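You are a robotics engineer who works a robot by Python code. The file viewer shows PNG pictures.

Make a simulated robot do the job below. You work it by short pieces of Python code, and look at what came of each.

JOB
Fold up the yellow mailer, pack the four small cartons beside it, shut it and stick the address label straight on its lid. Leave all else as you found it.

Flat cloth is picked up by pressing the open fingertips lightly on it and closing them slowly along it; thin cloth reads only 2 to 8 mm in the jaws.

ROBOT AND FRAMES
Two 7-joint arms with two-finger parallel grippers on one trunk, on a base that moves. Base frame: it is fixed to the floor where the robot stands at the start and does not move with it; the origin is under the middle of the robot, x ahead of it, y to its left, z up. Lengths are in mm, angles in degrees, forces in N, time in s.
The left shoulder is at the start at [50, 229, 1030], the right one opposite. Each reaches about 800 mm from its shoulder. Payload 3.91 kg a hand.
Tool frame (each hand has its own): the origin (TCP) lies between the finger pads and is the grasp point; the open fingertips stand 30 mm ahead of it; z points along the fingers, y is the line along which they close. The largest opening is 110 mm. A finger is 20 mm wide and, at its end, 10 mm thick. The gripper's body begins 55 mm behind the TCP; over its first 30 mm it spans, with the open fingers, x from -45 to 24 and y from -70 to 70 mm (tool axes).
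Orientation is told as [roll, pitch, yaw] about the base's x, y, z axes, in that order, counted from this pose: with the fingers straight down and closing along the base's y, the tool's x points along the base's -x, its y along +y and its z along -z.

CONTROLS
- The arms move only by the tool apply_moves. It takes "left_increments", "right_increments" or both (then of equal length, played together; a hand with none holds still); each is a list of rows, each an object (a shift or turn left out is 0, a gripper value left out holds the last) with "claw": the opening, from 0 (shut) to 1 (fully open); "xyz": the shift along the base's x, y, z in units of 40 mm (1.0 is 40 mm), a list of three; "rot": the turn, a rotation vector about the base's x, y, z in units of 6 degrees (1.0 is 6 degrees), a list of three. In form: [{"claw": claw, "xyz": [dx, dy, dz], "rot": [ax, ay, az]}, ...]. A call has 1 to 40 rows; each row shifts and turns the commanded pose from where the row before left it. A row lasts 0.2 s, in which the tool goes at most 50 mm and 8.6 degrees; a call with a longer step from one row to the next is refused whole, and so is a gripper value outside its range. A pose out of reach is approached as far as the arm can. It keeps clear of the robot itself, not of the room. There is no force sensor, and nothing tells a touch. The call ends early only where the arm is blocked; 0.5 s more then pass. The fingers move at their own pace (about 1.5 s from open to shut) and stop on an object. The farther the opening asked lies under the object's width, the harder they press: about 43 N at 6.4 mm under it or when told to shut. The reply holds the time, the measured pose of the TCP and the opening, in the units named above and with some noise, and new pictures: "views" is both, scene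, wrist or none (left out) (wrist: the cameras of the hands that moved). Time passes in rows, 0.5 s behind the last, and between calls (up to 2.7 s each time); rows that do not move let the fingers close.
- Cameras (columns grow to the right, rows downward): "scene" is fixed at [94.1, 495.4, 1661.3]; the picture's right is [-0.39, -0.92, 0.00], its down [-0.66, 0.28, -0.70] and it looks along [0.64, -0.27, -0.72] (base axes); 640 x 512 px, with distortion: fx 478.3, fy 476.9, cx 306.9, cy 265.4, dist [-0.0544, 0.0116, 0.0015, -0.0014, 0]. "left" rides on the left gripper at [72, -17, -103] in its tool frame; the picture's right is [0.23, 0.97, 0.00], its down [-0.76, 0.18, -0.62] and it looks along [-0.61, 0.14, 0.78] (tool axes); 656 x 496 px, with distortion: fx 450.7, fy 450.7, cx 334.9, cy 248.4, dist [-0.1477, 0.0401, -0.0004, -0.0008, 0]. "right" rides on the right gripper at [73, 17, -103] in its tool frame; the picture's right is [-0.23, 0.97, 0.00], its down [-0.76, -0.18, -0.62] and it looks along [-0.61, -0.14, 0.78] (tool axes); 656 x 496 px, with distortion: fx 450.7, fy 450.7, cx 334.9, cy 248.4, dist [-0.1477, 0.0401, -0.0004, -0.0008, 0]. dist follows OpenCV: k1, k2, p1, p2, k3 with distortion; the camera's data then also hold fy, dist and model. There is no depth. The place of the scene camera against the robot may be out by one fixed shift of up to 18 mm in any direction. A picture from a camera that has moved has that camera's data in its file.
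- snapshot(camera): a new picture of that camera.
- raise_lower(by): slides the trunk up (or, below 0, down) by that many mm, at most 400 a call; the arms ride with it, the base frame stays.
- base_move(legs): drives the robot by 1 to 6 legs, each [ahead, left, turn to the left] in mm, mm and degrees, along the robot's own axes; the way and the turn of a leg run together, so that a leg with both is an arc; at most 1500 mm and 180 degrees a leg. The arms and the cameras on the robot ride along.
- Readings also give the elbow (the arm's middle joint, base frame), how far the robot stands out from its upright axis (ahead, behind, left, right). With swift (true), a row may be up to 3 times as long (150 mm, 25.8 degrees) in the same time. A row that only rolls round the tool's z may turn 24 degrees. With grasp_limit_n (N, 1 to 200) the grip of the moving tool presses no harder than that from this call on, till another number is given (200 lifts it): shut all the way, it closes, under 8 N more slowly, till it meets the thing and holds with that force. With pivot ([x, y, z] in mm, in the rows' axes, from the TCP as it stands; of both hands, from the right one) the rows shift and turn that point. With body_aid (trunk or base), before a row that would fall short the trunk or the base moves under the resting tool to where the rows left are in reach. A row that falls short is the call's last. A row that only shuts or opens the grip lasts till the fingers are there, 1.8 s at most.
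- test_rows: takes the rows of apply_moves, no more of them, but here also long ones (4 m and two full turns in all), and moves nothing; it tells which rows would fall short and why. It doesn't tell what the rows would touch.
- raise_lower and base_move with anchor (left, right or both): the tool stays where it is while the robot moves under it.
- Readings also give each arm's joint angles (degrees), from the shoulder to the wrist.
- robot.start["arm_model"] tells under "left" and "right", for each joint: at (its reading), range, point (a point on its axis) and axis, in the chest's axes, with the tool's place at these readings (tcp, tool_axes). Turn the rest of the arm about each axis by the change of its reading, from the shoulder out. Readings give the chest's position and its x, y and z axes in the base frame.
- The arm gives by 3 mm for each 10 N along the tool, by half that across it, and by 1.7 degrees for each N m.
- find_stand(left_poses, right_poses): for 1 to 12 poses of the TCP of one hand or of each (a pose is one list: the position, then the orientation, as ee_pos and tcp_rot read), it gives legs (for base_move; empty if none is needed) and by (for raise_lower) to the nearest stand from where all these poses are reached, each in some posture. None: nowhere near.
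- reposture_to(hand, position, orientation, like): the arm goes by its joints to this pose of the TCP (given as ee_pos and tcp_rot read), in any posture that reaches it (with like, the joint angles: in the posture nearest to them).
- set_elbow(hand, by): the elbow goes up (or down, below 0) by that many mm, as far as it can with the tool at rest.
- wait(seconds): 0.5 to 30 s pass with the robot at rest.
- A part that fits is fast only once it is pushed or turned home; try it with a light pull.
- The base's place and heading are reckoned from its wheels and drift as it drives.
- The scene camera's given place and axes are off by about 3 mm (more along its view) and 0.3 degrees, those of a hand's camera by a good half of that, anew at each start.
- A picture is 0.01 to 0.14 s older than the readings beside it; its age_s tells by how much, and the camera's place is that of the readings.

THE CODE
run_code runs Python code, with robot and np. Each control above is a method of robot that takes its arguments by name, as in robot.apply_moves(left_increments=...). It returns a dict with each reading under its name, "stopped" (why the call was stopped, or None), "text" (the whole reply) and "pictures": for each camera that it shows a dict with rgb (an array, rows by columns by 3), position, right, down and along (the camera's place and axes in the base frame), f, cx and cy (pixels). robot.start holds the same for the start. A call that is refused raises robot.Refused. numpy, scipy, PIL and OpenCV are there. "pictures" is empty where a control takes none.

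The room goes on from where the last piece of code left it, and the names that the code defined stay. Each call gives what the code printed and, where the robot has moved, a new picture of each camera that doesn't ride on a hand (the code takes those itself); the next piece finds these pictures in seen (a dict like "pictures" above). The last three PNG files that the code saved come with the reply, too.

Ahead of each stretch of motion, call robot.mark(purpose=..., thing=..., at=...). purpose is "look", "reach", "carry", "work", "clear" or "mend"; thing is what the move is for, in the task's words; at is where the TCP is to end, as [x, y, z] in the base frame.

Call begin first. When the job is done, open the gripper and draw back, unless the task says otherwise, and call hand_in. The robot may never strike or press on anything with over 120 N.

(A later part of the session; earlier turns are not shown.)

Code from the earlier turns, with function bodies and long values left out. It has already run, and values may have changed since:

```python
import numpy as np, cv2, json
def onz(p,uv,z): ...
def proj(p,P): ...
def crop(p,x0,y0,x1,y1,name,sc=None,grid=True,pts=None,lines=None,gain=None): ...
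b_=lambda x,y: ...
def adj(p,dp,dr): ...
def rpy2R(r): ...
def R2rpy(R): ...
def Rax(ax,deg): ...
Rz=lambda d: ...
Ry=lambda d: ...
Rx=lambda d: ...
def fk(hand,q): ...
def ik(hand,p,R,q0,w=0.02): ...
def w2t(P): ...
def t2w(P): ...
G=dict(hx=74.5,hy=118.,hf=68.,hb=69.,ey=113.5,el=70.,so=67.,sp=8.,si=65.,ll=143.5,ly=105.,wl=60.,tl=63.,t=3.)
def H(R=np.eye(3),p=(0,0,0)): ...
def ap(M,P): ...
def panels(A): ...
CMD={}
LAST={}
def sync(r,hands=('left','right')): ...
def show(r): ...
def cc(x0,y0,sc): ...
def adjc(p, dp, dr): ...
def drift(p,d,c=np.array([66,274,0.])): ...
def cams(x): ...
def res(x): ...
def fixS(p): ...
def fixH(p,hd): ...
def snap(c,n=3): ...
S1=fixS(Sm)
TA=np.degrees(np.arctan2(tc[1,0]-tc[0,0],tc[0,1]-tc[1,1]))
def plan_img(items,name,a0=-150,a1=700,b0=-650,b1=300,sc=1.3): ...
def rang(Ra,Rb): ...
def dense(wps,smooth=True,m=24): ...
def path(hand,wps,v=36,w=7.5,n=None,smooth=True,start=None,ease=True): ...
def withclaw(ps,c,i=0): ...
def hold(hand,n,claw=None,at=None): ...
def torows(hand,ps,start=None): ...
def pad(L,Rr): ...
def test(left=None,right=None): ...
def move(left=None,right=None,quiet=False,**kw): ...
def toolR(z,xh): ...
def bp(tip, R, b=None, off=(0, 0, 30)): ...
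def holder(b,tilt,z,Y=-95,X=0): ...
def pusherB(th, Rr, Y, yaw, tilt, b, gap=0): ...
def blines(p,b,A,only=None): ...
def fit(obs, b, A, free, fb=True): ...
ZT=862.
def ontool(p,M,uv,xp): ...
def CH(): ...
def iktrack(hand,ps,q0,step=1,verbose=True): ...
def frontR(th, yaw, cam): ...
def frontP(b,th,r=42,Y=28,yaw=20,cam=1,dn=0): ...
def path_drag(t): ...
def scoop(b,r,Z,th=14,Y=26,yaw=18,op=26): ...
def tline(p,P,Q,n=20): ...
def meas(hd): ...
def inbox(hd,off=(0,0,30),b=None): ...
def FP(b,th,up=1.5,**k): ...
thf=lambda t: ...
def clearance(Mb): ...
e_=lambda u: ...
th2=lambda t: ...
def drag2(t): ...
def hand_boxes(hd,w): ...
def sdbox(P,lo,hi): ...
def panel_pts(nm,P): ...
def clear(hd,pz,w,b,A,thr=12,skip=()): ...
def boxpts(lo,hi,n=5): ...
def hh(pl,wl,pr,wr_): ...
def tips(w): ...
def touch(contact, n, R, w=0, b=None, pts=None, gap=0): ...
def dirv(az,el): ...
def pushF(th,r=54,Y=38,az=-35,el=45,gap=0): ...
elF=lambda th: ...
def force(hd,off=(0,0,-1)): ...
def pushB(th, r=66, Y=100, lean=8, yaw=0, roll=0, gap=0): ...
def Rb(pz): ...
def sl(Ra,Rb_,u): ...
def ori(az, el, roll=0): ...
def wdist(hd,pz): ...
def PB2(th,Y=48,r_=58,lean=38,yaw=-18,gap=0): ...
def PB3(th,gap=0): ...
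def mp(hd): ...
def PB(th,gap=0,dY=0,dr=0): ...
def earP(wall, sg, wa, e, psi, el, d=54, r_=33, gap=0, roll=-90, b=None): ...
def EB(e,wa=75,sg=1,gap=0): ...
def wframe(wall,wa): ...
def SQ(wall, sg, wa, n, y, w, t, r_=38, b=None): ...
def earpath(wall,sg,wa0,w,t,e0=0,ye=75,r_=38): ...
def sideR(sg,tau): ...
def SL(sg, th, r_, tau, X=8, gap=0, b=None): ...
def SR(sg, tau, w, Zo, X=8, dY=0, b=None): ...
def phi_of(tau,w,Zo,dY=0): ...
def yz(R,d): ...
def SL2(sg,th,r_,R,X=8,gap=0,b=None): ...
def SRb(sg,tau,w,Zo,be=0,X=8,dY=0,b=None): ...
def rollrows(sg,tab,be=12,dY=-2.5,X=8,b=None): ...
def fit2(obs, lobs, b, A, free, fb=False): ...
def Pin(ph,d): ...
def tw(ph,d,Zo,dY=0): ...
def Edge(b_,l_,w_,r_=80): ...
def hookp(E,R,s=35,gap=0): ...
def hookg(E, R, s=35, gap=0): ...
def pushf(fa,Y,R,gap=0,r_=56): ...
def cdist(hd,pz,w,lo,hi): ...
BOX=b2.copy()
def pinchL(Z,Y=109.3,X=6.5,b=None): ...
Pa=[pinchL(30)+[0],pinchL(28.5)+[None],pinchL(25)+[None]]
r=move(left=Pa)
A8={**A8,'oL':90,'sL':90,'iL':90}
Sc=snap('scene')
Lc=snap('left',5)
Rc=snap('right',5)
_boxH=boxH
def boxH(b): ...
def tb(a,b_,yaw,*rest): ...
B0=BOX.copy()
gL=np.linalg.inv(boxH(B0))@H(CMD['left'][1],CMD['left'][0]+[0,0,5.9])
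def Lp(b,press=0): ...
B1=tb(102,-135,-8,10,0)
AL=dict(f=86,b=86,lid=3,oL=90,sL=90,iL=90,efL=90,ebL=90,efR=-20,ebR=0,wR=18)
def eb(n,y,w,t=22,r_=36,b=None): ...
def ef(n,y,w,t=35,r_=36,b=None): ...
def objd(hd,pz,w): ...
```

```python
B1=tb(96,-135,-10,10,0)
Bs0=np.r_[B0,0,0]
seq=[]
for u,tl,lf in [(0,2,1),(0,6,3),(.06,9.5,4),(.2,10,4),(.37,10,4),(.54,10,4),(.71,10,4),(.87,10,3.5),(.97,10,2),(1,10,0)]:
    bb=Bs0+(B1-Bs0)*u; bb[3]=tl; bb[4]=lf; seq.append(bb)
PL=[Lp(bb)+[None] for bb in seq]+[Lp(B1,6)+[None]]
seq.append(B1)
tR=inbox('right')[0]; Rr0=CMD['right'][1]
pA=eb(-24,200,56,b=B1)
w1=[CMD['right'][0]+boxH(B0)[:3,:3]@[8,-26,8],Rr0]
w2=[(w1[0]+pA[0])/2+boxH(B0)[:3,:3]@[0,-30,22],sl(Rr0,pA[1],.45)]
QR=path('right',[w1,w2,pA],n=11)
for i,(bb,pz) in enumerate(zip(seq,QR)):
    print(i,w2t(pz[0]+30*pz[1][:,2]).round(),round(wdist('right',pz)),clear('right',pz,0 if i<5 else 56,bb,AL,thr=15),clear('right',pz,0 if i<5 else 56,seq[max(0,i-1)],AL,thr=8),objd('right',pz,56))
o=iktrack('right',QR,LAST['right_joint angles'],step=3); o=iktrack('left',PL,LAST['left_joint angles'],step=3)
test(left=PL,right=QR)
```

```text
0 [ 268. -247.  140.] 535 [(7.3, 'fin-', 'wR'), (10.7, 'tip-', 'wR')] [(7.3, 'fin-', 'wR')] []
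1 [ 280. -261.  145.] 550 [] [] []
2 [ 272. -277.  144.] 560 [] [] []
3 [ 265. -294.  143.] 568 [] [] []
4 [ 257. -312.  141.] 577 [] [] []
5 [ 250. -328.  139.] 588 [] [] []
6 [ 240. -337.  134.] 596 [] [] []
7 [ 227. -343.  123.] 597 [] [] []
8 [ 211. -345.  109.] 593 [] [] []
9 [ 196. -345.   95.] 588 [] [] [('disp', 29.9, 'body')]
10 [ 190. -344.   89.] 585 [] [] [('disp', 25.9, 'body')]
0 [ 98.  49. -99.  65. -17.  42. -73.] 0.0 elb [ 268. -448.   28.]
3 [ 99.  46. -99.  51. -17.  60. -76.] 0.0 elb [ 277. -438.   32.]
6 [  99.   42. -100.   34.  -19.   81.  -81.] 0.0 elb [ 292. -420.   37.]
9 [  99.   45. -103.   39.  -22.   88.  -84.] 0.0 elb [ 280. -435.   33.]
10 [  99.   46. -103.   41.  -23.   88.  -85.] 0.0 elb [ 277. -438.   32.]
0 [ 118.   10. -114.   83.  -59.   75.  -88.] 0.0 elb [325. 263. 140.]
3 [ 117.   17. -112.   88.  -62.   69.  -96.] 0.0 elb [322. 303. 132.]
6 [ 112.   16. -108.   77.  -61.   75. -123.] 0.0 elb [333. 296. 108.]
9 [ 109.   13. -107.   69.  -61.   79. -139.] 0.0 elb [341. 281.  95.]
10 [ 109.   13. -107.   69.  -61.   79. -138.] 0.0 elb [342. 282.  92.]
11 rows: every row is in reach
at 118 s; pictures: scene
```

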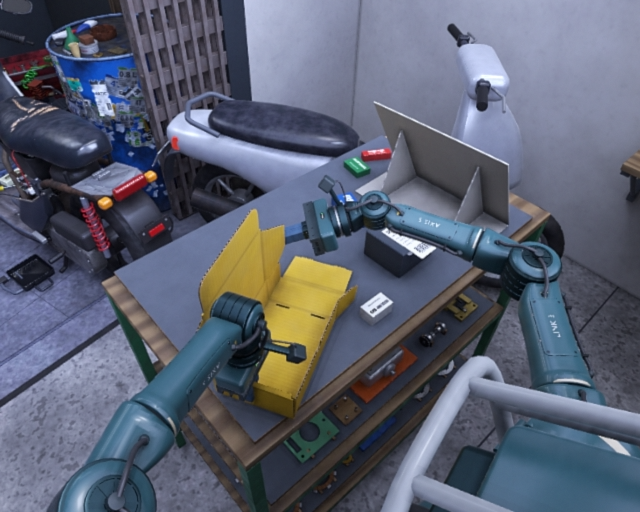

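```python
robot.mark(purpose='carry',thing='yellow mailer',at=[float(v) for v in PL[-1][0]])
QR[5][2]=56
r=move(left=PL,right=QR)
BOX=B1.copy(); Bi=np.linalg.inv(boxH(BOX))
print(force('left'),force('right'))
Sc=snap('scene'); Rc=snap('right'); Lc=snap('left')
crop(Sc,160,190,440,450,'s.png',4,lines=blines(Sc,BOX,AL))
crop(Rc,0,0,656,496,'r.png',1.5,lines=blines(Rc,BOX,AL))
crop(Lc,0,0,656,496,'l.png',1.5,lines=blines(Lc,BOX,AL,only=['oL','iL','b','base']))
```

```text
t 121.0 stopped None
left [560.8 467.7 921.5] [-10.3  -0.2   8.6] w 8.1 err [-1.59  0.38  4.22] [-0.27 -0.24 -0.03] q [ 109.   14. -106.   70.  -61.   79. -138.] elb [ 300.  653. 1121.]
right [735.  154.6 966.9] [ -5.1  58.2 -86.6] w 56.3 err [ 1.37 -0.26  0.  ] [ 0.35 -0.22 -0.39] q [  99.   46. -104.   41.  -22.   87.  -85.] elb [ 467.  -53. 1061.]
[-10.13  -2.01  17.48] [ 8.7  -1.25  4.86]
at 121 s; pictures: scene, s.png, r.png, l.png
```

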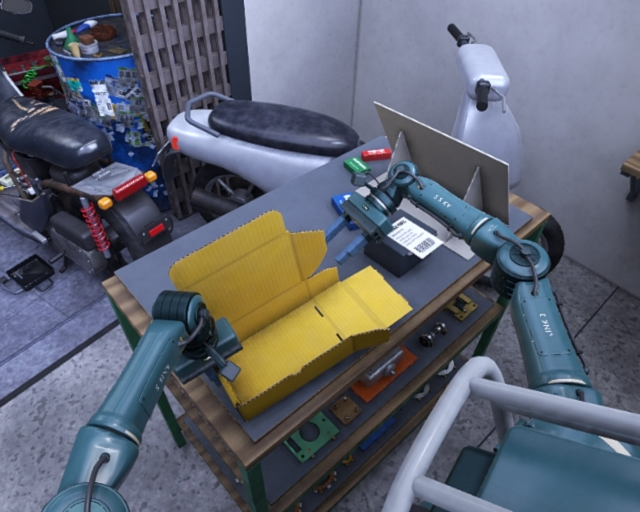

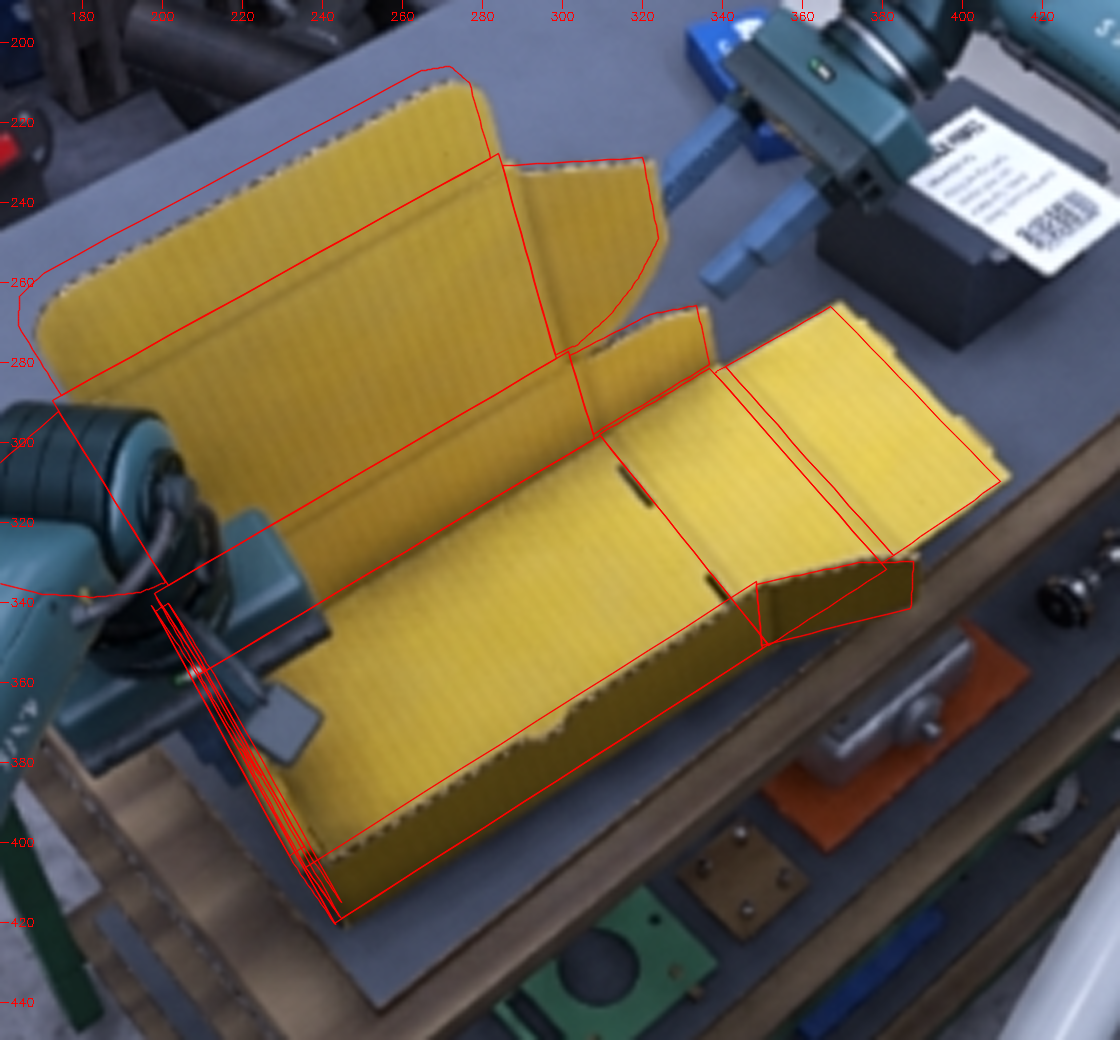

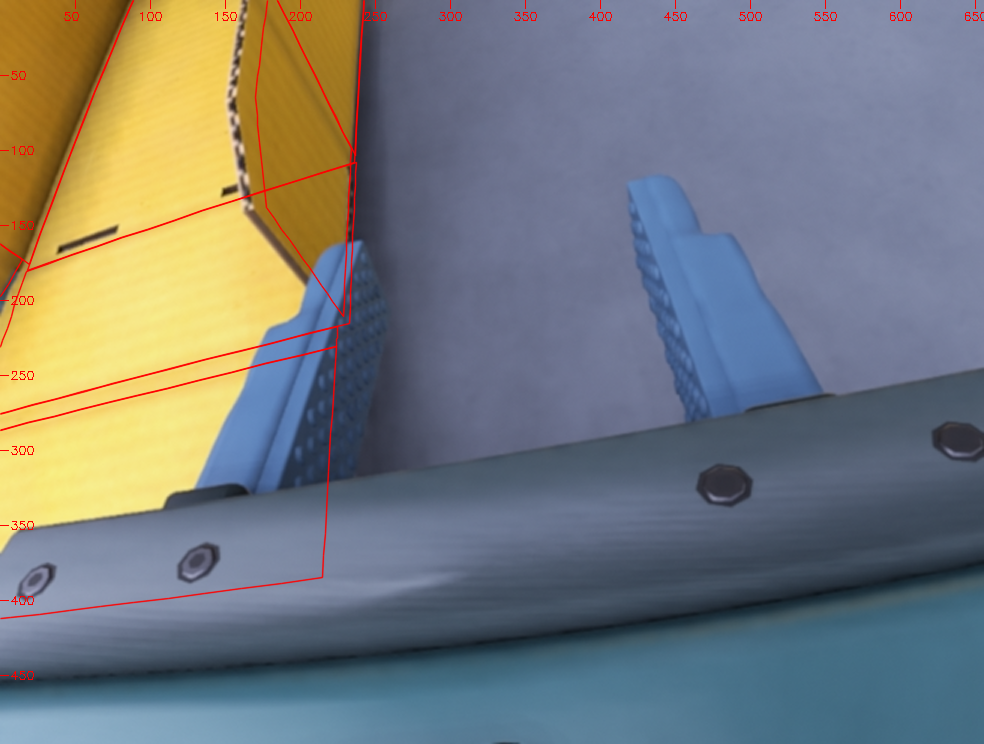

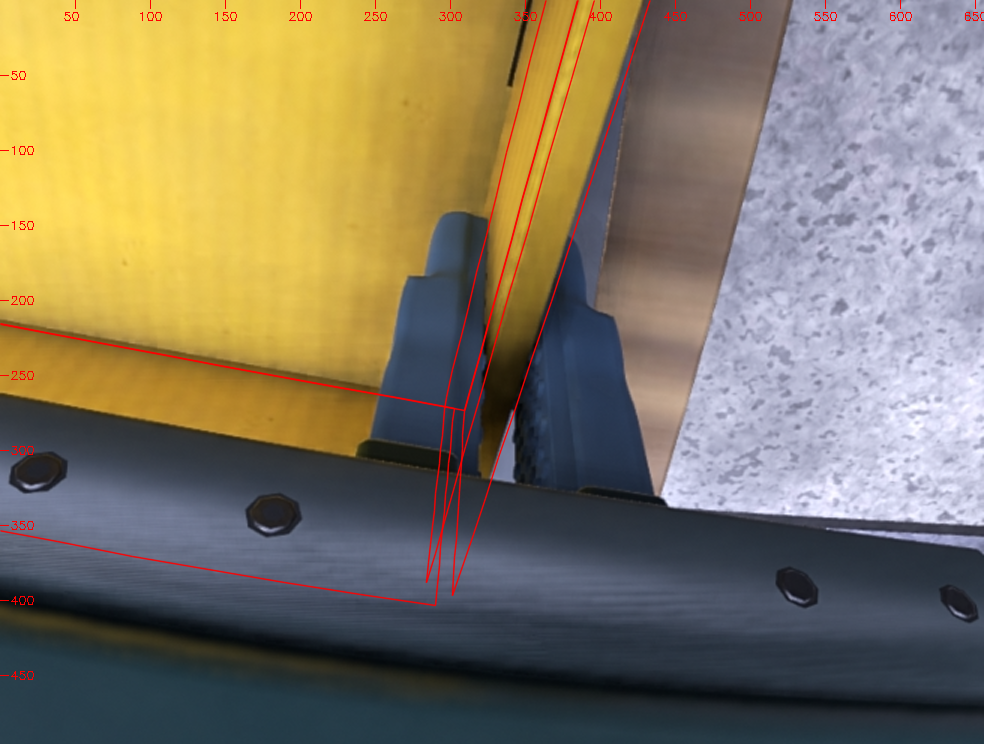

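```python
AL['b']=89
def eb(n,y,w,t=22,r_=36,b=None): return SQ('b',-1,89,n,y,w,t,r_,b=b)
Q=path('right',[eb(-14,168,56),eb(12,160,56),eb(34,140,56),eb(39,115,56),eb(38,96,56),eb(37,76,56)],v=26)
Q+=[eb(32,76,42)+[42],eb(24.5,76,26)+[21],eb(24.5,76,26)+[None]]
print(len(Q))
robot.mark(purpose='work',thing='right back ear of the mailer',at=[float(v) for v in Q[-1][0]])
r=move(right=Q,grasp_limit_n=14)
print(force('left'),force('right'))
Sc=snap('scene'); Rc=snap('right')
crop(Sc,160,190,440,450,'s.png',4,lines=blines(Sc,BOX,{**AL,'ebR':150}))
crop(Rc,0,0,656,496,'r.png',1.5,lines=blines(Rc,BOX,{**AL,'ebR':150},only=['b','ebR','base']))
```

```text
11
t 125.2 stopped None
left [562.1 467.  923.4] [-10.3  -0.1   8.9] w 8.1 err [-0.29 -0.32  6.12] [-0.28 -0.14  0.27] q [ 109.   14. -106.   70.  -61.   79. -138.] elb [ 300.  653. 1121.]
right [653.  267.1 947.7] [ -1.6  58.1 -83. ] w 21.5 err [ 2.11  0.76 -0.6 ] [ 0.13 -0.12 -0.1 ] q [ 102.   53. -105.   79.  -27.   59.  -72.] elb [ 450.  -84. 1066.]
[ -2.25 -10.04  23.2 ] [14.7   1.97  3.31]
at 125 s; pictures: scene, s.png, r.png
```

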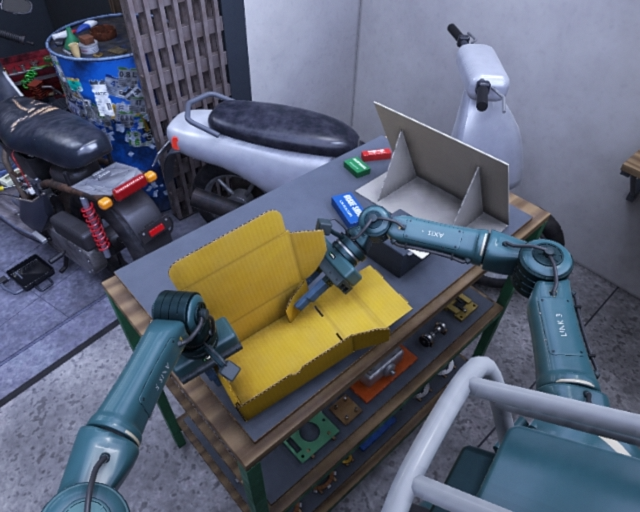

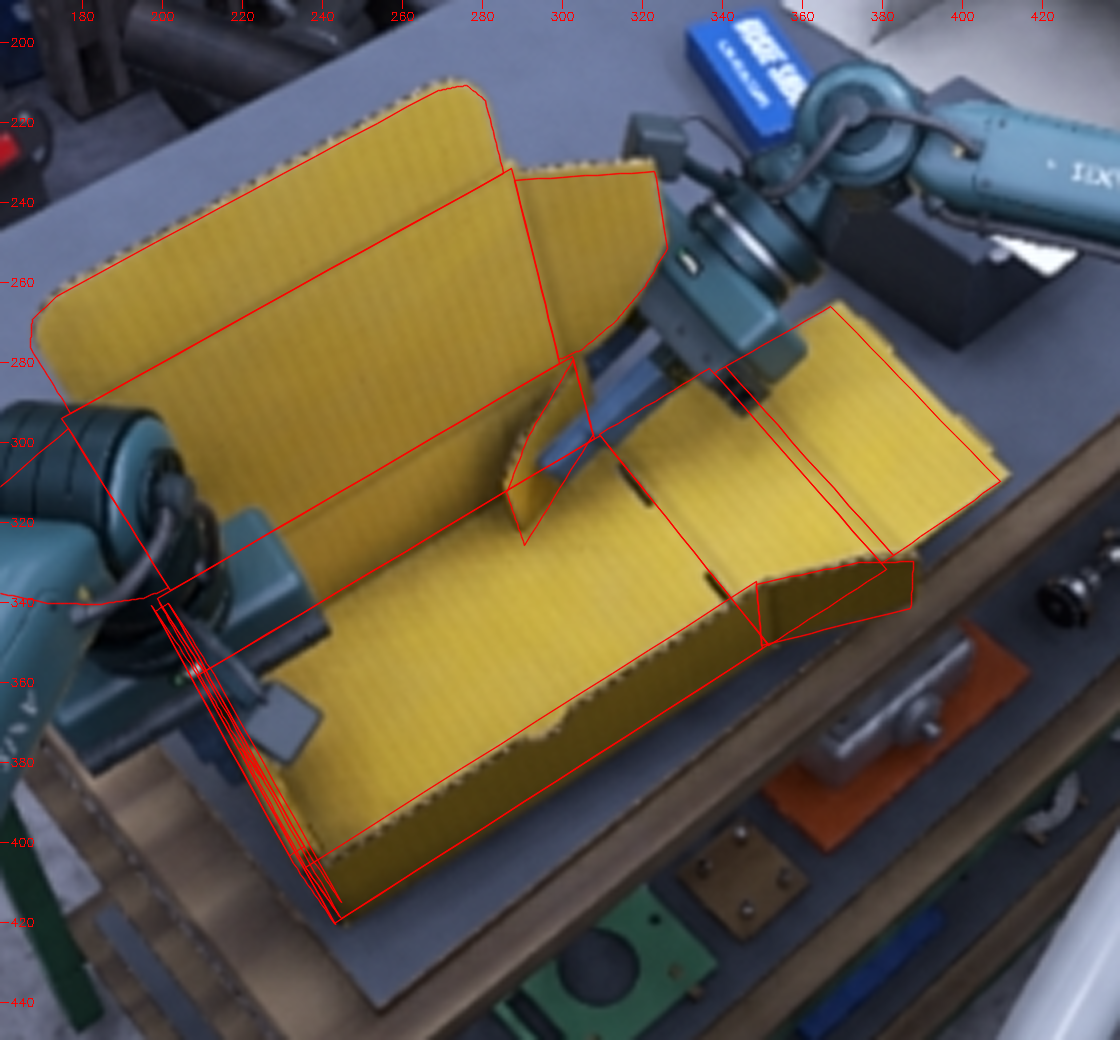

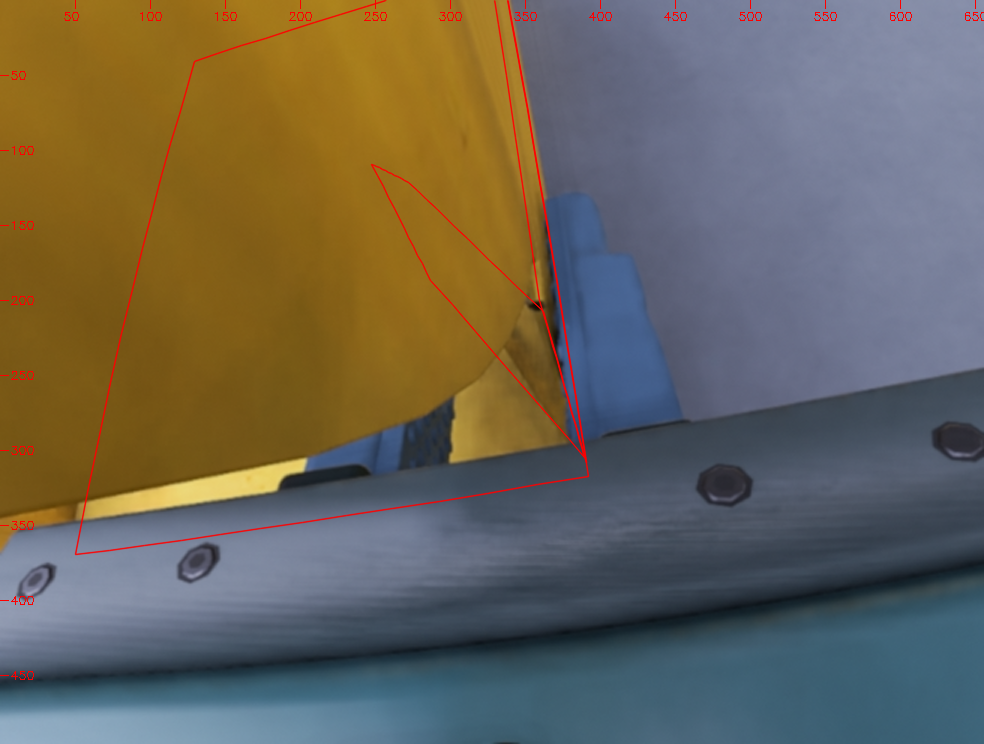

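```python
def ef(n,y,w,t=22,r_=36,b=None): return SQ('f',-1,87,n,y,w,t,r_,b=b)
Qa=[eb(21,76,21)+[16],eb(30,80,40)+[56]]
Qb=path('right',[eb(38,112,56),eb(42,155,56),bp([10,-188,38],Rb(eb(42,155,56))),ef(0,204,56),ef(-38,200,56),ef(-42,182,56),ef(-32,163,56)],v=44,start=Qa[-1])
Qc=path('right',[ef(-5,162,56),ef(18,157,56),ef(35,138,56),ef(39,115,56),ef(38,96,56),ef(37,76,56)],v=26,start=Qb[-1])
Qc+=[ef(31,76,42)+[42],ef(21,76,21)+[17],ef(21,76,21)+[None]]
for i,pz in enumerate(Qb): print(i,ap(Bi,pz[0]+30*pz[1][:,2]).round(),round(wdist('right',pz)),clear('right',pz,56,BOX,{**AL,'ebR':80},thr=10),objd('right',pz,56))
for i,pz in enumerate(Qc): print(i,round(wdist('right',pz)),[c for c in clear('right',pz,56 if i<len(Qc)-3 else 21,BOX,{**AL,'ebR':80},thr=10) if c[2]!='efR'])
test(right=Qa+Qb+Qc)
```

```text
0 [  66. -103.   37.] 500 [(-6.1, 'tip-', 'ebR'), (1.8, 'fin-', 'ebR')] []
1 [  62. -145.   38.] 504 [] []
2 [  40. -176.   38.] 490 [] []
3 [   0. -191.   38.] 458 [] []
4 [ -40. -200.   36.] 422 [] []
5 [ -81. -204.   36.] 384 [] []
6 [-123. -202.   35.] 346 [] []
7 [-146. -179.   34.] 314 [(4.8, 'tip+', 'efR')] []
8 [-136. -163.   34.] 316 [(-4.6, 'tip+', 'efR'), (5.6, 'fin+', 'efR')] []
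0 327 []
1 348 []
2 365 []
3 369 []
4 367 []
5 361 []
6 359 []
7 360 [(-1.9, 'fin-', 'f'), (-1.7, 'tip-', 'f')]
8 360 [(-2.3, 'fin-', 'f'), (-2.2, 'tip-', 'f')]
9 360 [(-2.3, 'fin-', 'f'), (-2.2, 'tip-', 'f')]
21 rows: every row is in reach
at 125 s; pictures: scene
```

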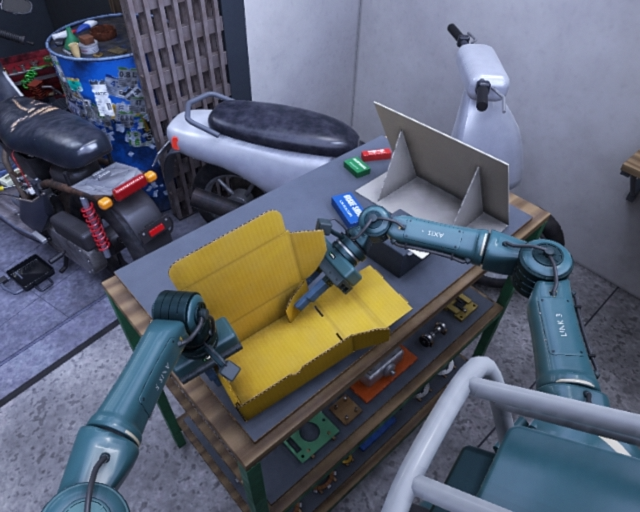

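```python
def ef(n,y,w,t=22,r_=36,b=None): return SQ('f',-1,86,n,y,w,t,r_,b=b)
Qb=path('right',[eb(38,112,56),eb(42,155,56),bp([10,-190,38],Rb(eb(42,155,56))),ef(0,208,56),ef(-42,206,56),ef(-49,184,56),ef(-36,163,56)],v=42,start=Qa[-1])
Qc=path('right',[ef(-5,162,56),ef(18,157,56),ef(35,138,56),ef(39,115,56),ef(38,96,56),ef(37,76,56)],v=26,start=Qb[-1])
Qc+=[ef(31,76,42)+[42],ef(21,76,21)+[17],ef(21,76,21)+[None]]
r=move(right=Qa[:1],quiet=True); print(r['right_width'])
robot.mark(purpose='reach',thing='right front ear of the mailer',at=[float(v) for v in Qb[-1][0]])
r=move(right=Qa[1:]+Qb,quiet=True)
robot.mark(purpose='work',thing='right front ear of the mailer',at=[float(v) for v in Qc[-1][0]])
r=move(right=Qc)
print(force('left'),force('right'))
AL.update(ebR=82,efR=153)
Sc=snap('scene'); Rc=snap('right')
crop(Sc,160,190,440,450,'s.png',4,lines=blines(Sc,BOX,AL))
crop(Rc,0,0,656,496,'r.png',1.5,lines=blines(Rc,BOX,AL,only=['f','efR','base','ebR']))
```

```text
16.3
t 133.6 stopped None
left [562.5 466.8 921.8] [-10.6  -0.2   9.1] w 8.1 err [ 0.11 -0.52  4.52] [-0.56 -0.29  0.47] q [ 109.   14. -106.   69.  -61.   79. -138.] elb [ 298.  654. 1121.]
right [520.4 245.4 948.9] [  7.1  57.8 -74.5] w 17.3 err [-0.82 -1.32  0.18] [-0.    0.16  0.16] q [ 108.   72. -108.  116.  -40.   45.  -61.] elb [ 375. -164. 1058.]
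[ 0.18 -9.88 17.8 ] [-6.56 -4.03  4.32]
at 134 s; pictures: scene, s.png, r.png
```

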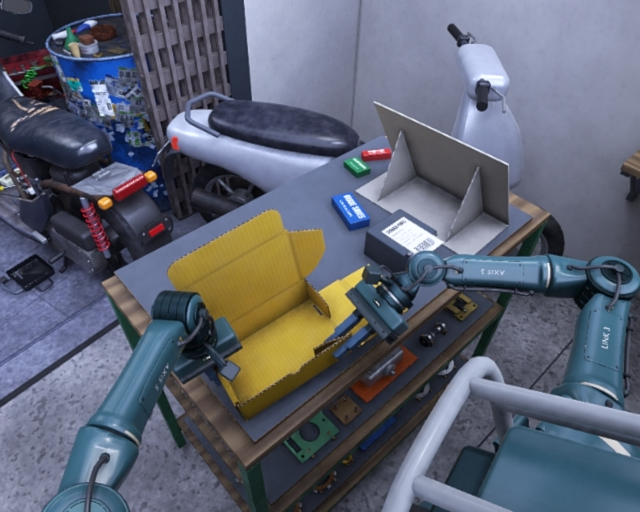

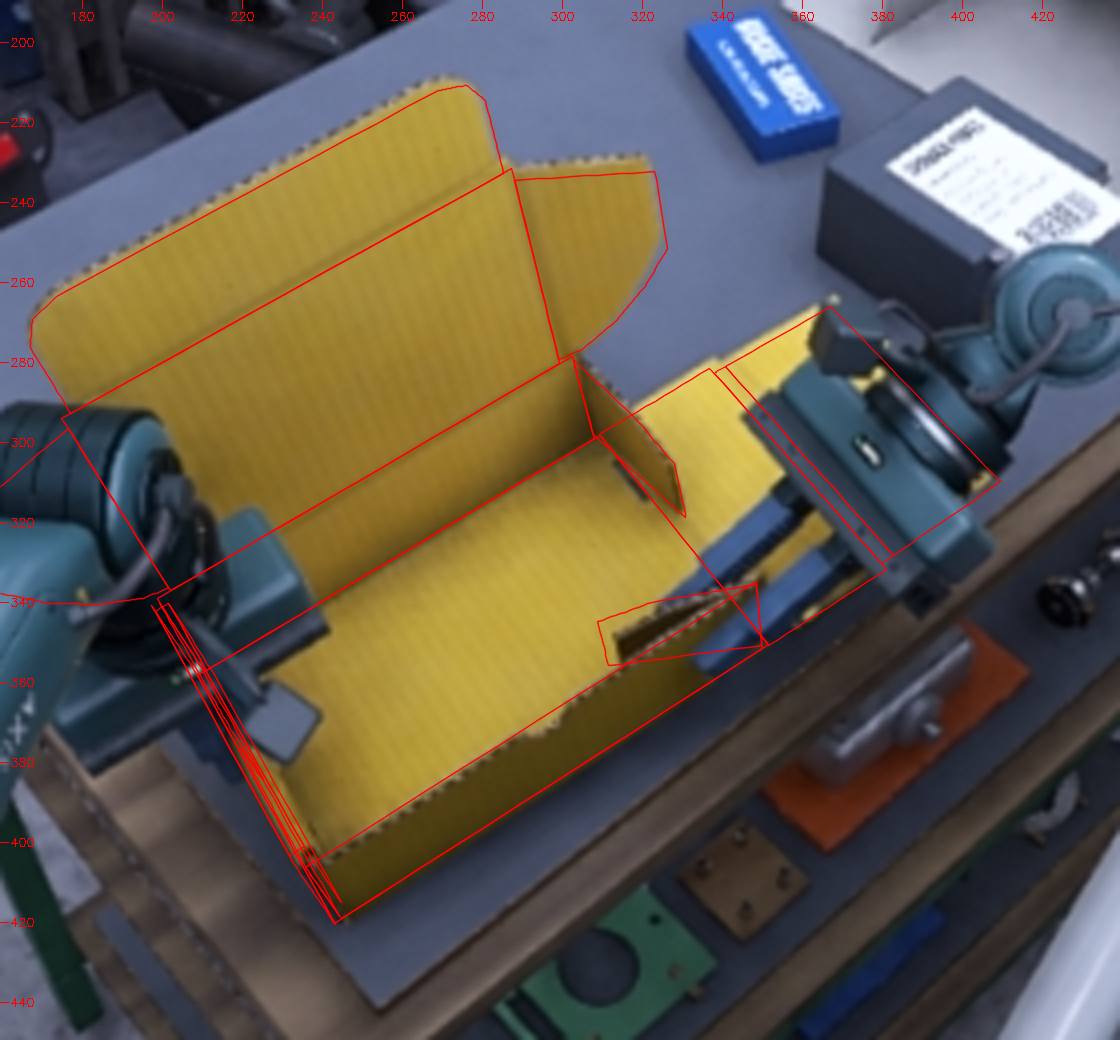

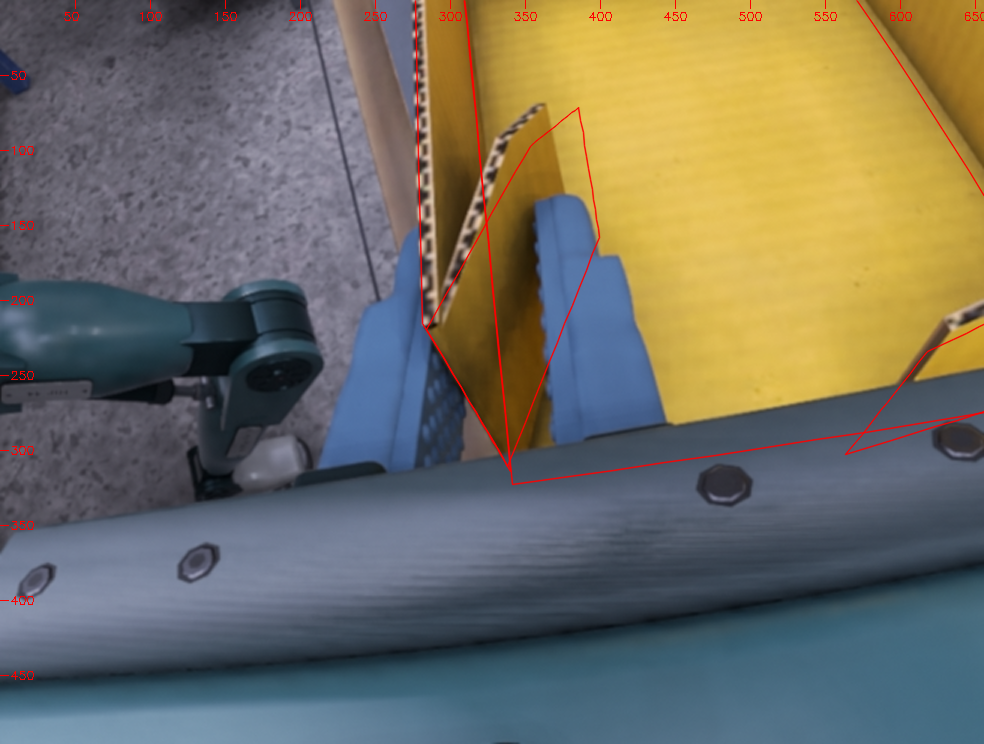

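```python
Mh=meas('right'); w=LAST['right_width']; L=[]
for sg in (1,-1):
    P=ap(Mh,[(x,sg*w/2,z) for x,z in [(10,-20),(10,30),(-10,30),(-10,-20)]]); uv=proj(Rc,P); L+=[(uv[i],uv[i+1]) for i in range(3)]
crop(Rc,200,100,480,330,'r.png',4,lines=L)
h=cc(0,0,1.5)
for z in (40,80,120): print('wheel',z,[(w2t(np.ravel(onz(Rc,h(*q),z)))[:2]-[-408,-43]).round().tolist() for q in [(308,462),(270,440),(240,480)]])
for z in (200,250,300): print('leg',z,[(w2t(np.ravel(onz(Rc,h(*q),z)))[:2]-[-408,-43]).round().tolist() for q in [(322,350),(300,295),(10,320)]])
def RW(th,ph,d,tau,w,b,X=8,gap=0):
    # upper finger's tip on the inner wall (outer wall at th, inner wall ph further on), d from the top crease
    t=np.radians(th); top=np.array([X,-G['hy']-68*np.cos(t),1.3+68*np.sin(t)])
    f=np.radians(th+ph); u=np.array([0,-np.cos(f),np.sin(f)]); n=np.array([0,-np.sin(f),-np.cos(f)])
    if ph>90:
        f0=np.radians(th+90); top=top+7*np.array([0,-np.cos(f0),np.sin(f0)]); d=d-7
    R=sideR(-1,tau); pts=np.array([(x_,y_,30) for x_ in(-10,10) for y_ in (w/2,w/2+8)],float)
    k=np.argmin(pts@R.T@n); off=np.array([0,pts[k,1],30])
    return bp(top+u*d+n*(1.3+gap),R,b,off=off)
def Bt(tl): bb=B1.copy(); bb[3]=tl; return bb
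BT=Bt(16); Rs=sideR(-1,76); Ra=boxH(B1)[:3,:3].T@CMD['right'][1]
Qa=[ef(30,80,40)+[56]]
wp=[ef(38,112,56),ef(40,155,56,b=Bt(11)),bp([-38,-225,42],sl(Ra,Rs,.25),Bt(13)),bp([-5,-275,30],sl(Ra,Rs,.7),Bt(15.5)),bp([8,-285,-8],sl(Ra,Rs,.95),BT),bp([8,-272,-22],Rs,BT),bp([8,-240,-22],Rs,BT)]
Qb=path('right',wp,v=42,w=8.3,start=Qa[-1]); nb=len(Qb)
tl_b=np.interp(np.arange(nb),[0,1,7],[10,10,16])
for i,pz in enumerate(Qb):
    bb=Bt(tl_b[i]); ww=max(0,56-14*max(0,i-2))
    print(i,ap(np.linalg.inv(boxH(bb)),pz[0]+30*pz[1][:,2]).round(),round(wdist('right',pz)),clear('right',pz,ww,bb,{**AL,'efR':85},thr=10),objd('right',pz,ww))
TAB=[(3,0,44,75,0,15),(16,0,40,73,0,13),(30,0,38,70,0,10),(44,0,37,66,10,6),(58,0,36,63,24,3),(71,0,36,61,38,1),(83,0,36,60,50,0),(91,8,36,59,54,0),(91,25,36,56,54,0),(91,42,36,51,54,0),(91,57,36,45,50,0),(90,70,36,40,46,0),(87.5,81,36,35,43,0)]
Qc=[RW(th,ph,d,tau,w,Bt(tl))+[w] for th,ph,d,tau,w,tl in TAB]
for row,pz in zip(TAB,Qc):
    th,ph,d,tau,w,tl=row; bb=Bt(tl); Bi_=np.linalg.inv(boxH(bb))
    print(row,'low tip',ap(Bi_,pz[0]+pz[1]@[0,-w/2,30]).round()[1:],round(wdist('right',pz)),[c for c in clear('right',pz,w,bb,{**AL,'efR':88,'oR':th,'sR':ph},thr=10) if c[1] not in('tip+',)],objd('right',pz,w))
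o=iktrack('right',Qa+Qb+Qc,LAST['right_joint angles'],step=3)
```

```text
wheel 40 [[47.0, 117.0], [-11.0, 174.0], [-76.0, 123.0]]
wheel 80 [[61.0, 104.0], [5.0, 159.0], [-56.0, 109.0]]
wheel 120 [[76.0, 90.0], [22.0, 143.0], [-37.0, 96.0]]
leg 200 [[157.0, 221.0], [140.0, 321.0], [-382.0, 470.0]]
leg 250 [[173.0, 195.0], [157.0, 290.0], [-336.0, 430.0]]
leg 300 [[188.0, 170.0], [173.0, 258.0], [-289.0, 390.0]]
0 [ -67. -103.   38.] 361 [(-5.8, 'tip+', 'efR'), (6.4, 'fin+', 'efR')] []
1 [ -66. -145.   41.] 372 [] []
2 [ -59. -179.   43.] 390 [] []
3 [ -47. -208.   44.] 411 [] []
4 [ -37. -227.   42.] 428 [] []
5 [ -29. -241.   38.] 442 [] []
6 [ -21. -253.   34.] 454 [] []
7 [ -14. -263.   28.] 465 [] []
8 [  -8. -271.   27.] 475 [] []
9 [  -2. -279.   24.] 486 [] []
10 [   4. -285.   12.] 496 [] [('disp', 29.0, 'body')]
11 [   8. -286.   -5.] 502 [] [('disp', 15.6, 'body')]
12 [   8. -259.  -24.] 492 [] [('disp', -7.5, 'body')]
13 [   8. -240.  -22.] 484 [(5.2, 'fin+', 'iR'), (7.3, 'tip+', 'iR')] [('disp', -10.0, 'body')]
(3, 0, 44, 75, 0, 15) low tip [-229.   -2.] 478 [(-2.9, 'fin+', 'iR'), (1.9, 'fin-', 'iR'), (2.3, 'tip-', 'iR')] [('disp', 3.9, 'body')]
(16, 0, 40, 73, 0, 13) low tip [-222.   22.] 475 [(-7.3, 'fin+', 'iR'), (7.4, 'fin-', 'iR'), (7.6, 'tip-', 'iR')] [('disp', 17.1, 'body')]
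(30, 0, 38, 70, 0, 10) low tip [-211.   46.] 471 [(-1.6, 'fin+', 'iR'), (7.9, 'tip-', 'iR')] [('disp', 24.6, 'body')]
(44, 0, 37, 66, 10, 6) low tip [-199.   57.] 467 [(2.7, 'fin+', 'iR')] [('disp', 22.6, 'body')]
(58, 0, 36, 63, 24, 3) low tip [-186.   60.] 462 [(8.1, 'fin+', 'iR')] [('disp', 22.4, 'body')]
(71, 0, 36, 61, 38, 1) low tip [-173.   59.] 457 [] [('disp', 24.3, 'body')]
(83, 0, 36, 60, 50, 0) low tip [-158.   54.] 452 [] [('white', 26.7, 'fin-')]
(91, 8, 36, 59, 54, 0) low tip [-142.   52.] 447 [(6.6, 'body', 'wR')] []
(91, 25, 36, 56, 54, 0) low tip [-134.   51.] 445 [(-0.8, 'body', 'wR')] []
(91, 42, 36, 51, 54, 0) low tip [-125.   55.] 442 [(-1.2, 'body', 'wR'), (1.9, 'tip-', 'ebR'), (8.9, 'tip-', 'oR'), (9.6, 'tip-', 'efR')] []
(91, 57, 36, 45, 50, 0) low tip [-120.   54.] 441 [(-2.4, 'tip-', 'ebR'), (-1.2, 'body', 'wR'), (4.0, 'tip-', 'oR'), (5.2, 'tip-', 'efR')] []
(90, 70, 36, 40, 46, 0) low tip [-117.   53.] 441 [(-4.0, 'tip-', 'ebR'), (-1.2, 'body', 'wR'), (0.6, 'tip-', 'oR'), (3.2, 'tip-', 'efR')] []
(87.5, 81, 36, 35, 43, 0) low tip [-119.   53.] 442 [(-3.1, 'tip-', 'ebR'), (-1.2, 'body', 'wR'), (-0.4, 'tip-', 'oR'), (4.1, 'tip-', 'efR'), (8.2, 'tip-', 'sR')] []
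0 [ 109.   73. -108.  116.  -40.   45.  -61.] 0.0 elb [ 155. -520.   29.]
3 [ 112.   83. -104.  108.  -37.   64.  -74.] 0.0 elb [ 103. -535.   16.]
6 [ 112.   82. -102.   95.  -34.   75. -103.] 0.0 elb [ 108. -534.   19.]
9 [ 110.   80.  -99.   85.  -32.   81. -132.] 0.0 elb [ 122. -530.   23.]
12 [ 104.   77.  -99.   77.  -29.   84. -165.] 0.0 elb [ 136. -527.   19.]
15 [  91.   76.  -86.   85.  -33.   76. -166.] 0.0 elb [ 146. -524.    4.]
18 [  92.   74.  -86.   88.  -34.   73. -162.] 0.0 elb [ 155. -521.    5.]
21 [  90.   71.  -87.   92.  -35.   65. -161.] 0.0 elb [ 170. -515.    2.]
24 [  96.   65.  -90.   95.  -45.   64. -148.] 0.0 elb [ 198. -501.   17.]
27 [ 104.   58.  -95.   95.  -58.   71. -136.] 0.0 elb [ 226. -482.   42.]
at 134 s; pictures: r.png
```

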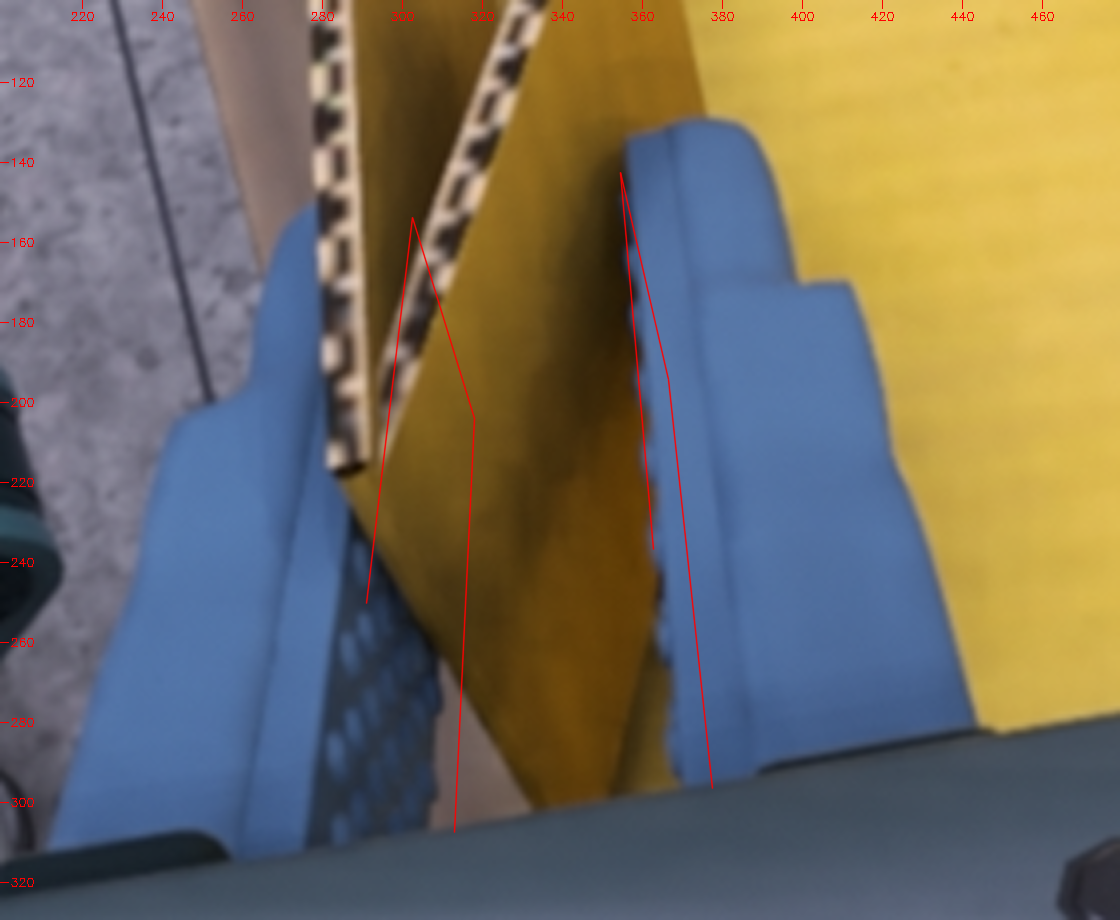

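```python
XR=-24
Rs=sideR(-1,72); BT=Bt(17)
wp=[ef(38,112,56),ef(40,155,56,b=Bt(11)),bp([-50,-222,42],sl(Ra,Rs,.25),Bt(13)),bp([-32,-272,30],sl(Ra,Rs,.7),Bt(16)),bp([XR,-284,-6],sl(Ra,Rs,.95),BT),bp([XR,-272,-21],Rs,BT),bp([XR,-243,-21],Rs,BT)]
Qb=path('right',wp,v=42,w=8.3,start=Qa[-1]); nb=len(Qb)
tl_b=np.interp(np.arange(nb),[0,1,7],[10,10,17])
for i,pz in enumerate(Qb):
    bb=Bt(tl_b[i]); ww=max(0,56-14*max(0,i-2))
    print(i,ap(np.linalg.inv(boxH(bb)),pz[0]+30*pz[1][:,2]).round(),round(wdist('right',pz)),clear('right',pz,ww,bb,{**AL,'efR':85},thr=10),objd('right',pz,ww))
TAB=[(2,0,46,72,0,16),(15,0,43,71,0,14),(29,0,40,69,0,11),(43,0,38,66,10,7),(57,0,36,63,24,3.5),(70,0,36,61,38,1),(82,0,36,60,50,0),(91,8,36,59,54,0),(91,25,36,56,54,0),(91,42,36,51,54,0),(91,57,36,45,51,0),(90,70,36,40,47,0),(87.5,81,36,35,44,0)]
Qc=[RW(th,ph,d,tau,w+1.5,Bt(tl),X=XR)+[w] for th,ph,d,tau,w,tl in TAB]
for row,pz in zip(TAB,Qc):
    th,ph,d,tau,w,tl=row; bb=Bt(tl); Bi_=np.linalg.inv(boxH(bb))
    print(row,'low tip',ap(Bi_,pz[0]+pz[1]@[0,-w/2-1,30]).round()[1:],round(wdist('right',pz)),[c for c in clear('right',pz,w,bb,{**AL,'efR':88,'oR':th,'sR':ph},thr=10) if c[1] not in('tip+','tip-')],objd('right',pz,w),hh(Lp(bb),8,pz,w)[0])
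o=iktrack('right',Qa+Qb+Qc,LAST['right_joint angles'],step=3)
PLb=[Lp(Bt(10),6)+[None]]+[Lp(Bt(t_),6)+[None] for t_ in tl_b]
PLc=[Lp(Bt(row[5]),6)+[None] for row in TAB]
test(left=PLb+PLc,right=Qa+Qb+Qc)
```

```text
0 [ -67. -103.   38.] 361 [(-5.8, 'tip+', 'efR'), (6.3, 'fin+', 'efR')] []
1 [ -66. -144.   41.] 372 [] []
2 [ -61. -178.   42.] 388 [] []
3 [ -55. -205.   42.] 404 [] []
4 [ -49. -224.   39.] 417 [] []
5 [ -45. -238.   35.] 428 [] []
6 [ -41. -250.   30.] 437 [] []
7 [ -37. -260.   24.] 445 [] []
8 [ -34. -268.   24.] 453 [] []
9 [ -30. -276.   21.] 460 [] []
10 [ -26. -283.   12.] 468 [] []
11 [ -24. -285.   -3.] 472 [] []
12 [ -24. -262.  -23.] 461 [] [('disp', 11.1, 'body')]
13 [ -24. -243.  -21.] 453 [(5.7, 'tip+', 'iR'), (6.2, 'fin+', 'iR')] [('disp', 7.0, 'body')]
(2, 0, 46, 72, 0, 16) low tip [-232.   -5.] 448 [(-0.6, 'fin+', 'iR'), (1.3, 'fin-', 'iR')] [('disp', 13.9, 'body')] 299.6
(15, 0, 43, 71, 0, 14) low tip [-226.   20.] 446 [(-4.3, 'fin+', 'iR'), (6.7, 'fin-', 'iR')] [('disp', 26.5, 'body')] 285.2
(29, 0, 40, 69, 0, 11) low tip [-214.   43.] 442 [(-2.2, 'fin+', 'iR')] [] 266.8
(43, 0, 38, 66, 10, 7) low tip [-202.   55.] 438 [(2.9, 'fin+', 'iR')] [] 246.3
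(57, 0, 36, 63, 24, 3.5) low tip [-189.   58.] 433 [(8.2, 'fin+', 'iR')] [('disp', 26.1, 'body')] 223.6
(70, 0, 36, 61, 38, 1) low tip [-175.   57.] 428 [] [('disp', 24.5, 'body')] 201.6
(82, 0, 36, 60, 50, 0) low tip [-161.   52.] 422 [] [('white', 26.2, 'fin-')] 180.3
(91, 8, 36, 59, 54, 0) low tip [-143.   50.] 417 [] [] 158.9
(91, 25, 36, 56, 54, 0) low tip [-135.   49.] 413 [] [] 148.8
(91, 42, 36, 51, 54, 0) low tip [-126.   53.] 411 [] [] 134.7
(91, 57, 36, 45, 51, 0) low tip [-122.   52.] 409 [] [] 128.8
(90, 70, 36, 40, 47, 0) low tip [-119.   51.] 409 [] [] 127.3
(87.5, 81, 36, 35, 44, 0) low tip [-121.   51.] 410 [] [] 129.4
0 [ 109.   73. -108.  116.  -40.   45.  -61.] 0.0 elb [ 155. -520.   29.]
3 [ 112.   83. -104.  109.  -37.   64.  -73.] 0.0 elb [ 103. -535.   16.]
6 [ 113.   84. -101.   99.  -36.   76. -100.] 0.0 elb [  99. -535.   17.]
9 [ 113.   83.  -99.   92.  -35.   82. -127.] 0.0 elb [ 106. -534.   21.]
12 [ 110.   82.  -99.   87.  -35.   84. -157.] 0.0 elb [ 110. -533.   18.]
15 [ 107.   81. -101.   93.  -34.   75. -162.] 0.0 elb [ 119. -532.   17.]
18 [ 106.   79. -101.   96.  -32.   70. -161.] 0.0 elb [ 126. -530.   18.]
21 [ 103.   76. -102.  100.  -32.   61. -162.] 0.0 elb [ 142. -525.   17.]
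24 [ 108.   69. -104.  103.  -42.   59. -148.] 0.0 elb [ 173. -512.   35.]
27 [ 115.   61. -108.  103.  -54.   65. -135.] 0.0 elb [ 202. -492.   64.]
28 rows: every row is in reach
at 134 s; pictures: scene
```

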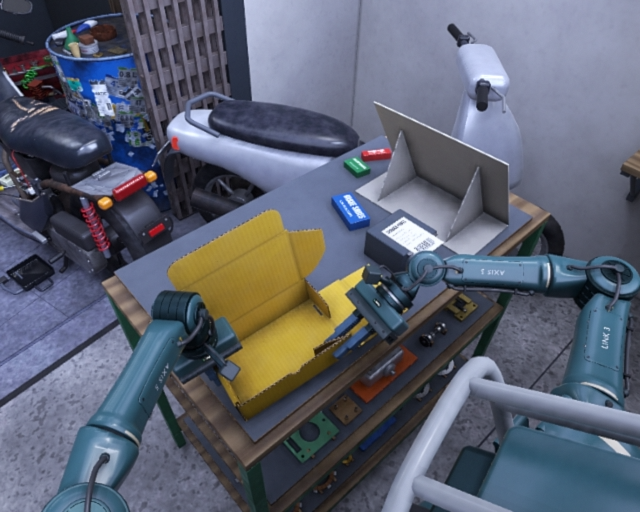

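```python
crop(S1,360,195,460,285,'s1.png',10)
rows=Qa+[list(p) for p in Qb]; rows[4][2]=0
robot.mark(purpose='reach',thing='right side wall of the mailer',at=[float(v) for v in Qb[-1][0]])
r=move(right=Qa,grasp_limit_n=200,quiet=True)
r=move(left=PLb[1:],right=rows[1:])
BOX=BT.copy(); Bi=np.linalg.inv(boxH(BOX)); AL.update(efR=85,ebR=81)
print(force('left'),force('right'))
Sc=snap('scene'); Rc=snap('right')
crop(Sc,160,190,440,450,'s.png',4,lines=blines(Sc,BOX,AL))
crop(Rc,0,0,656,496,'r.png',1.5,lines=blines(Rc,BOX,AL,only=['f','efR','base','ebR','oR','iR']))
```

```text
t 137.6 stopped None
left [560.2 475.2 919.4] [-17.5  -0.2   8.9] w 8.1 err [-1.08  0.52  2.97] [-0.46 -0.27  0.27] q [ 106.   18. -104.   72.  -59.   75. -141.] elb [ 290.  677. 1114.]
right [589.7  90.4 963.9] [54.9  0.4  8.9] w 0.0 err [ 0.73  1.36 -0.42] [-0.16  0.38  0.27] q [ 102.   81.  -96.   92.  -36.   77. -163.] elb [ 344. -191. 1043.]
[-6.57 -3.43 13.29] [6.17 4.58 6.8 ]
at 138 s; pictures: scene, s1.png, s.png, r.png
```

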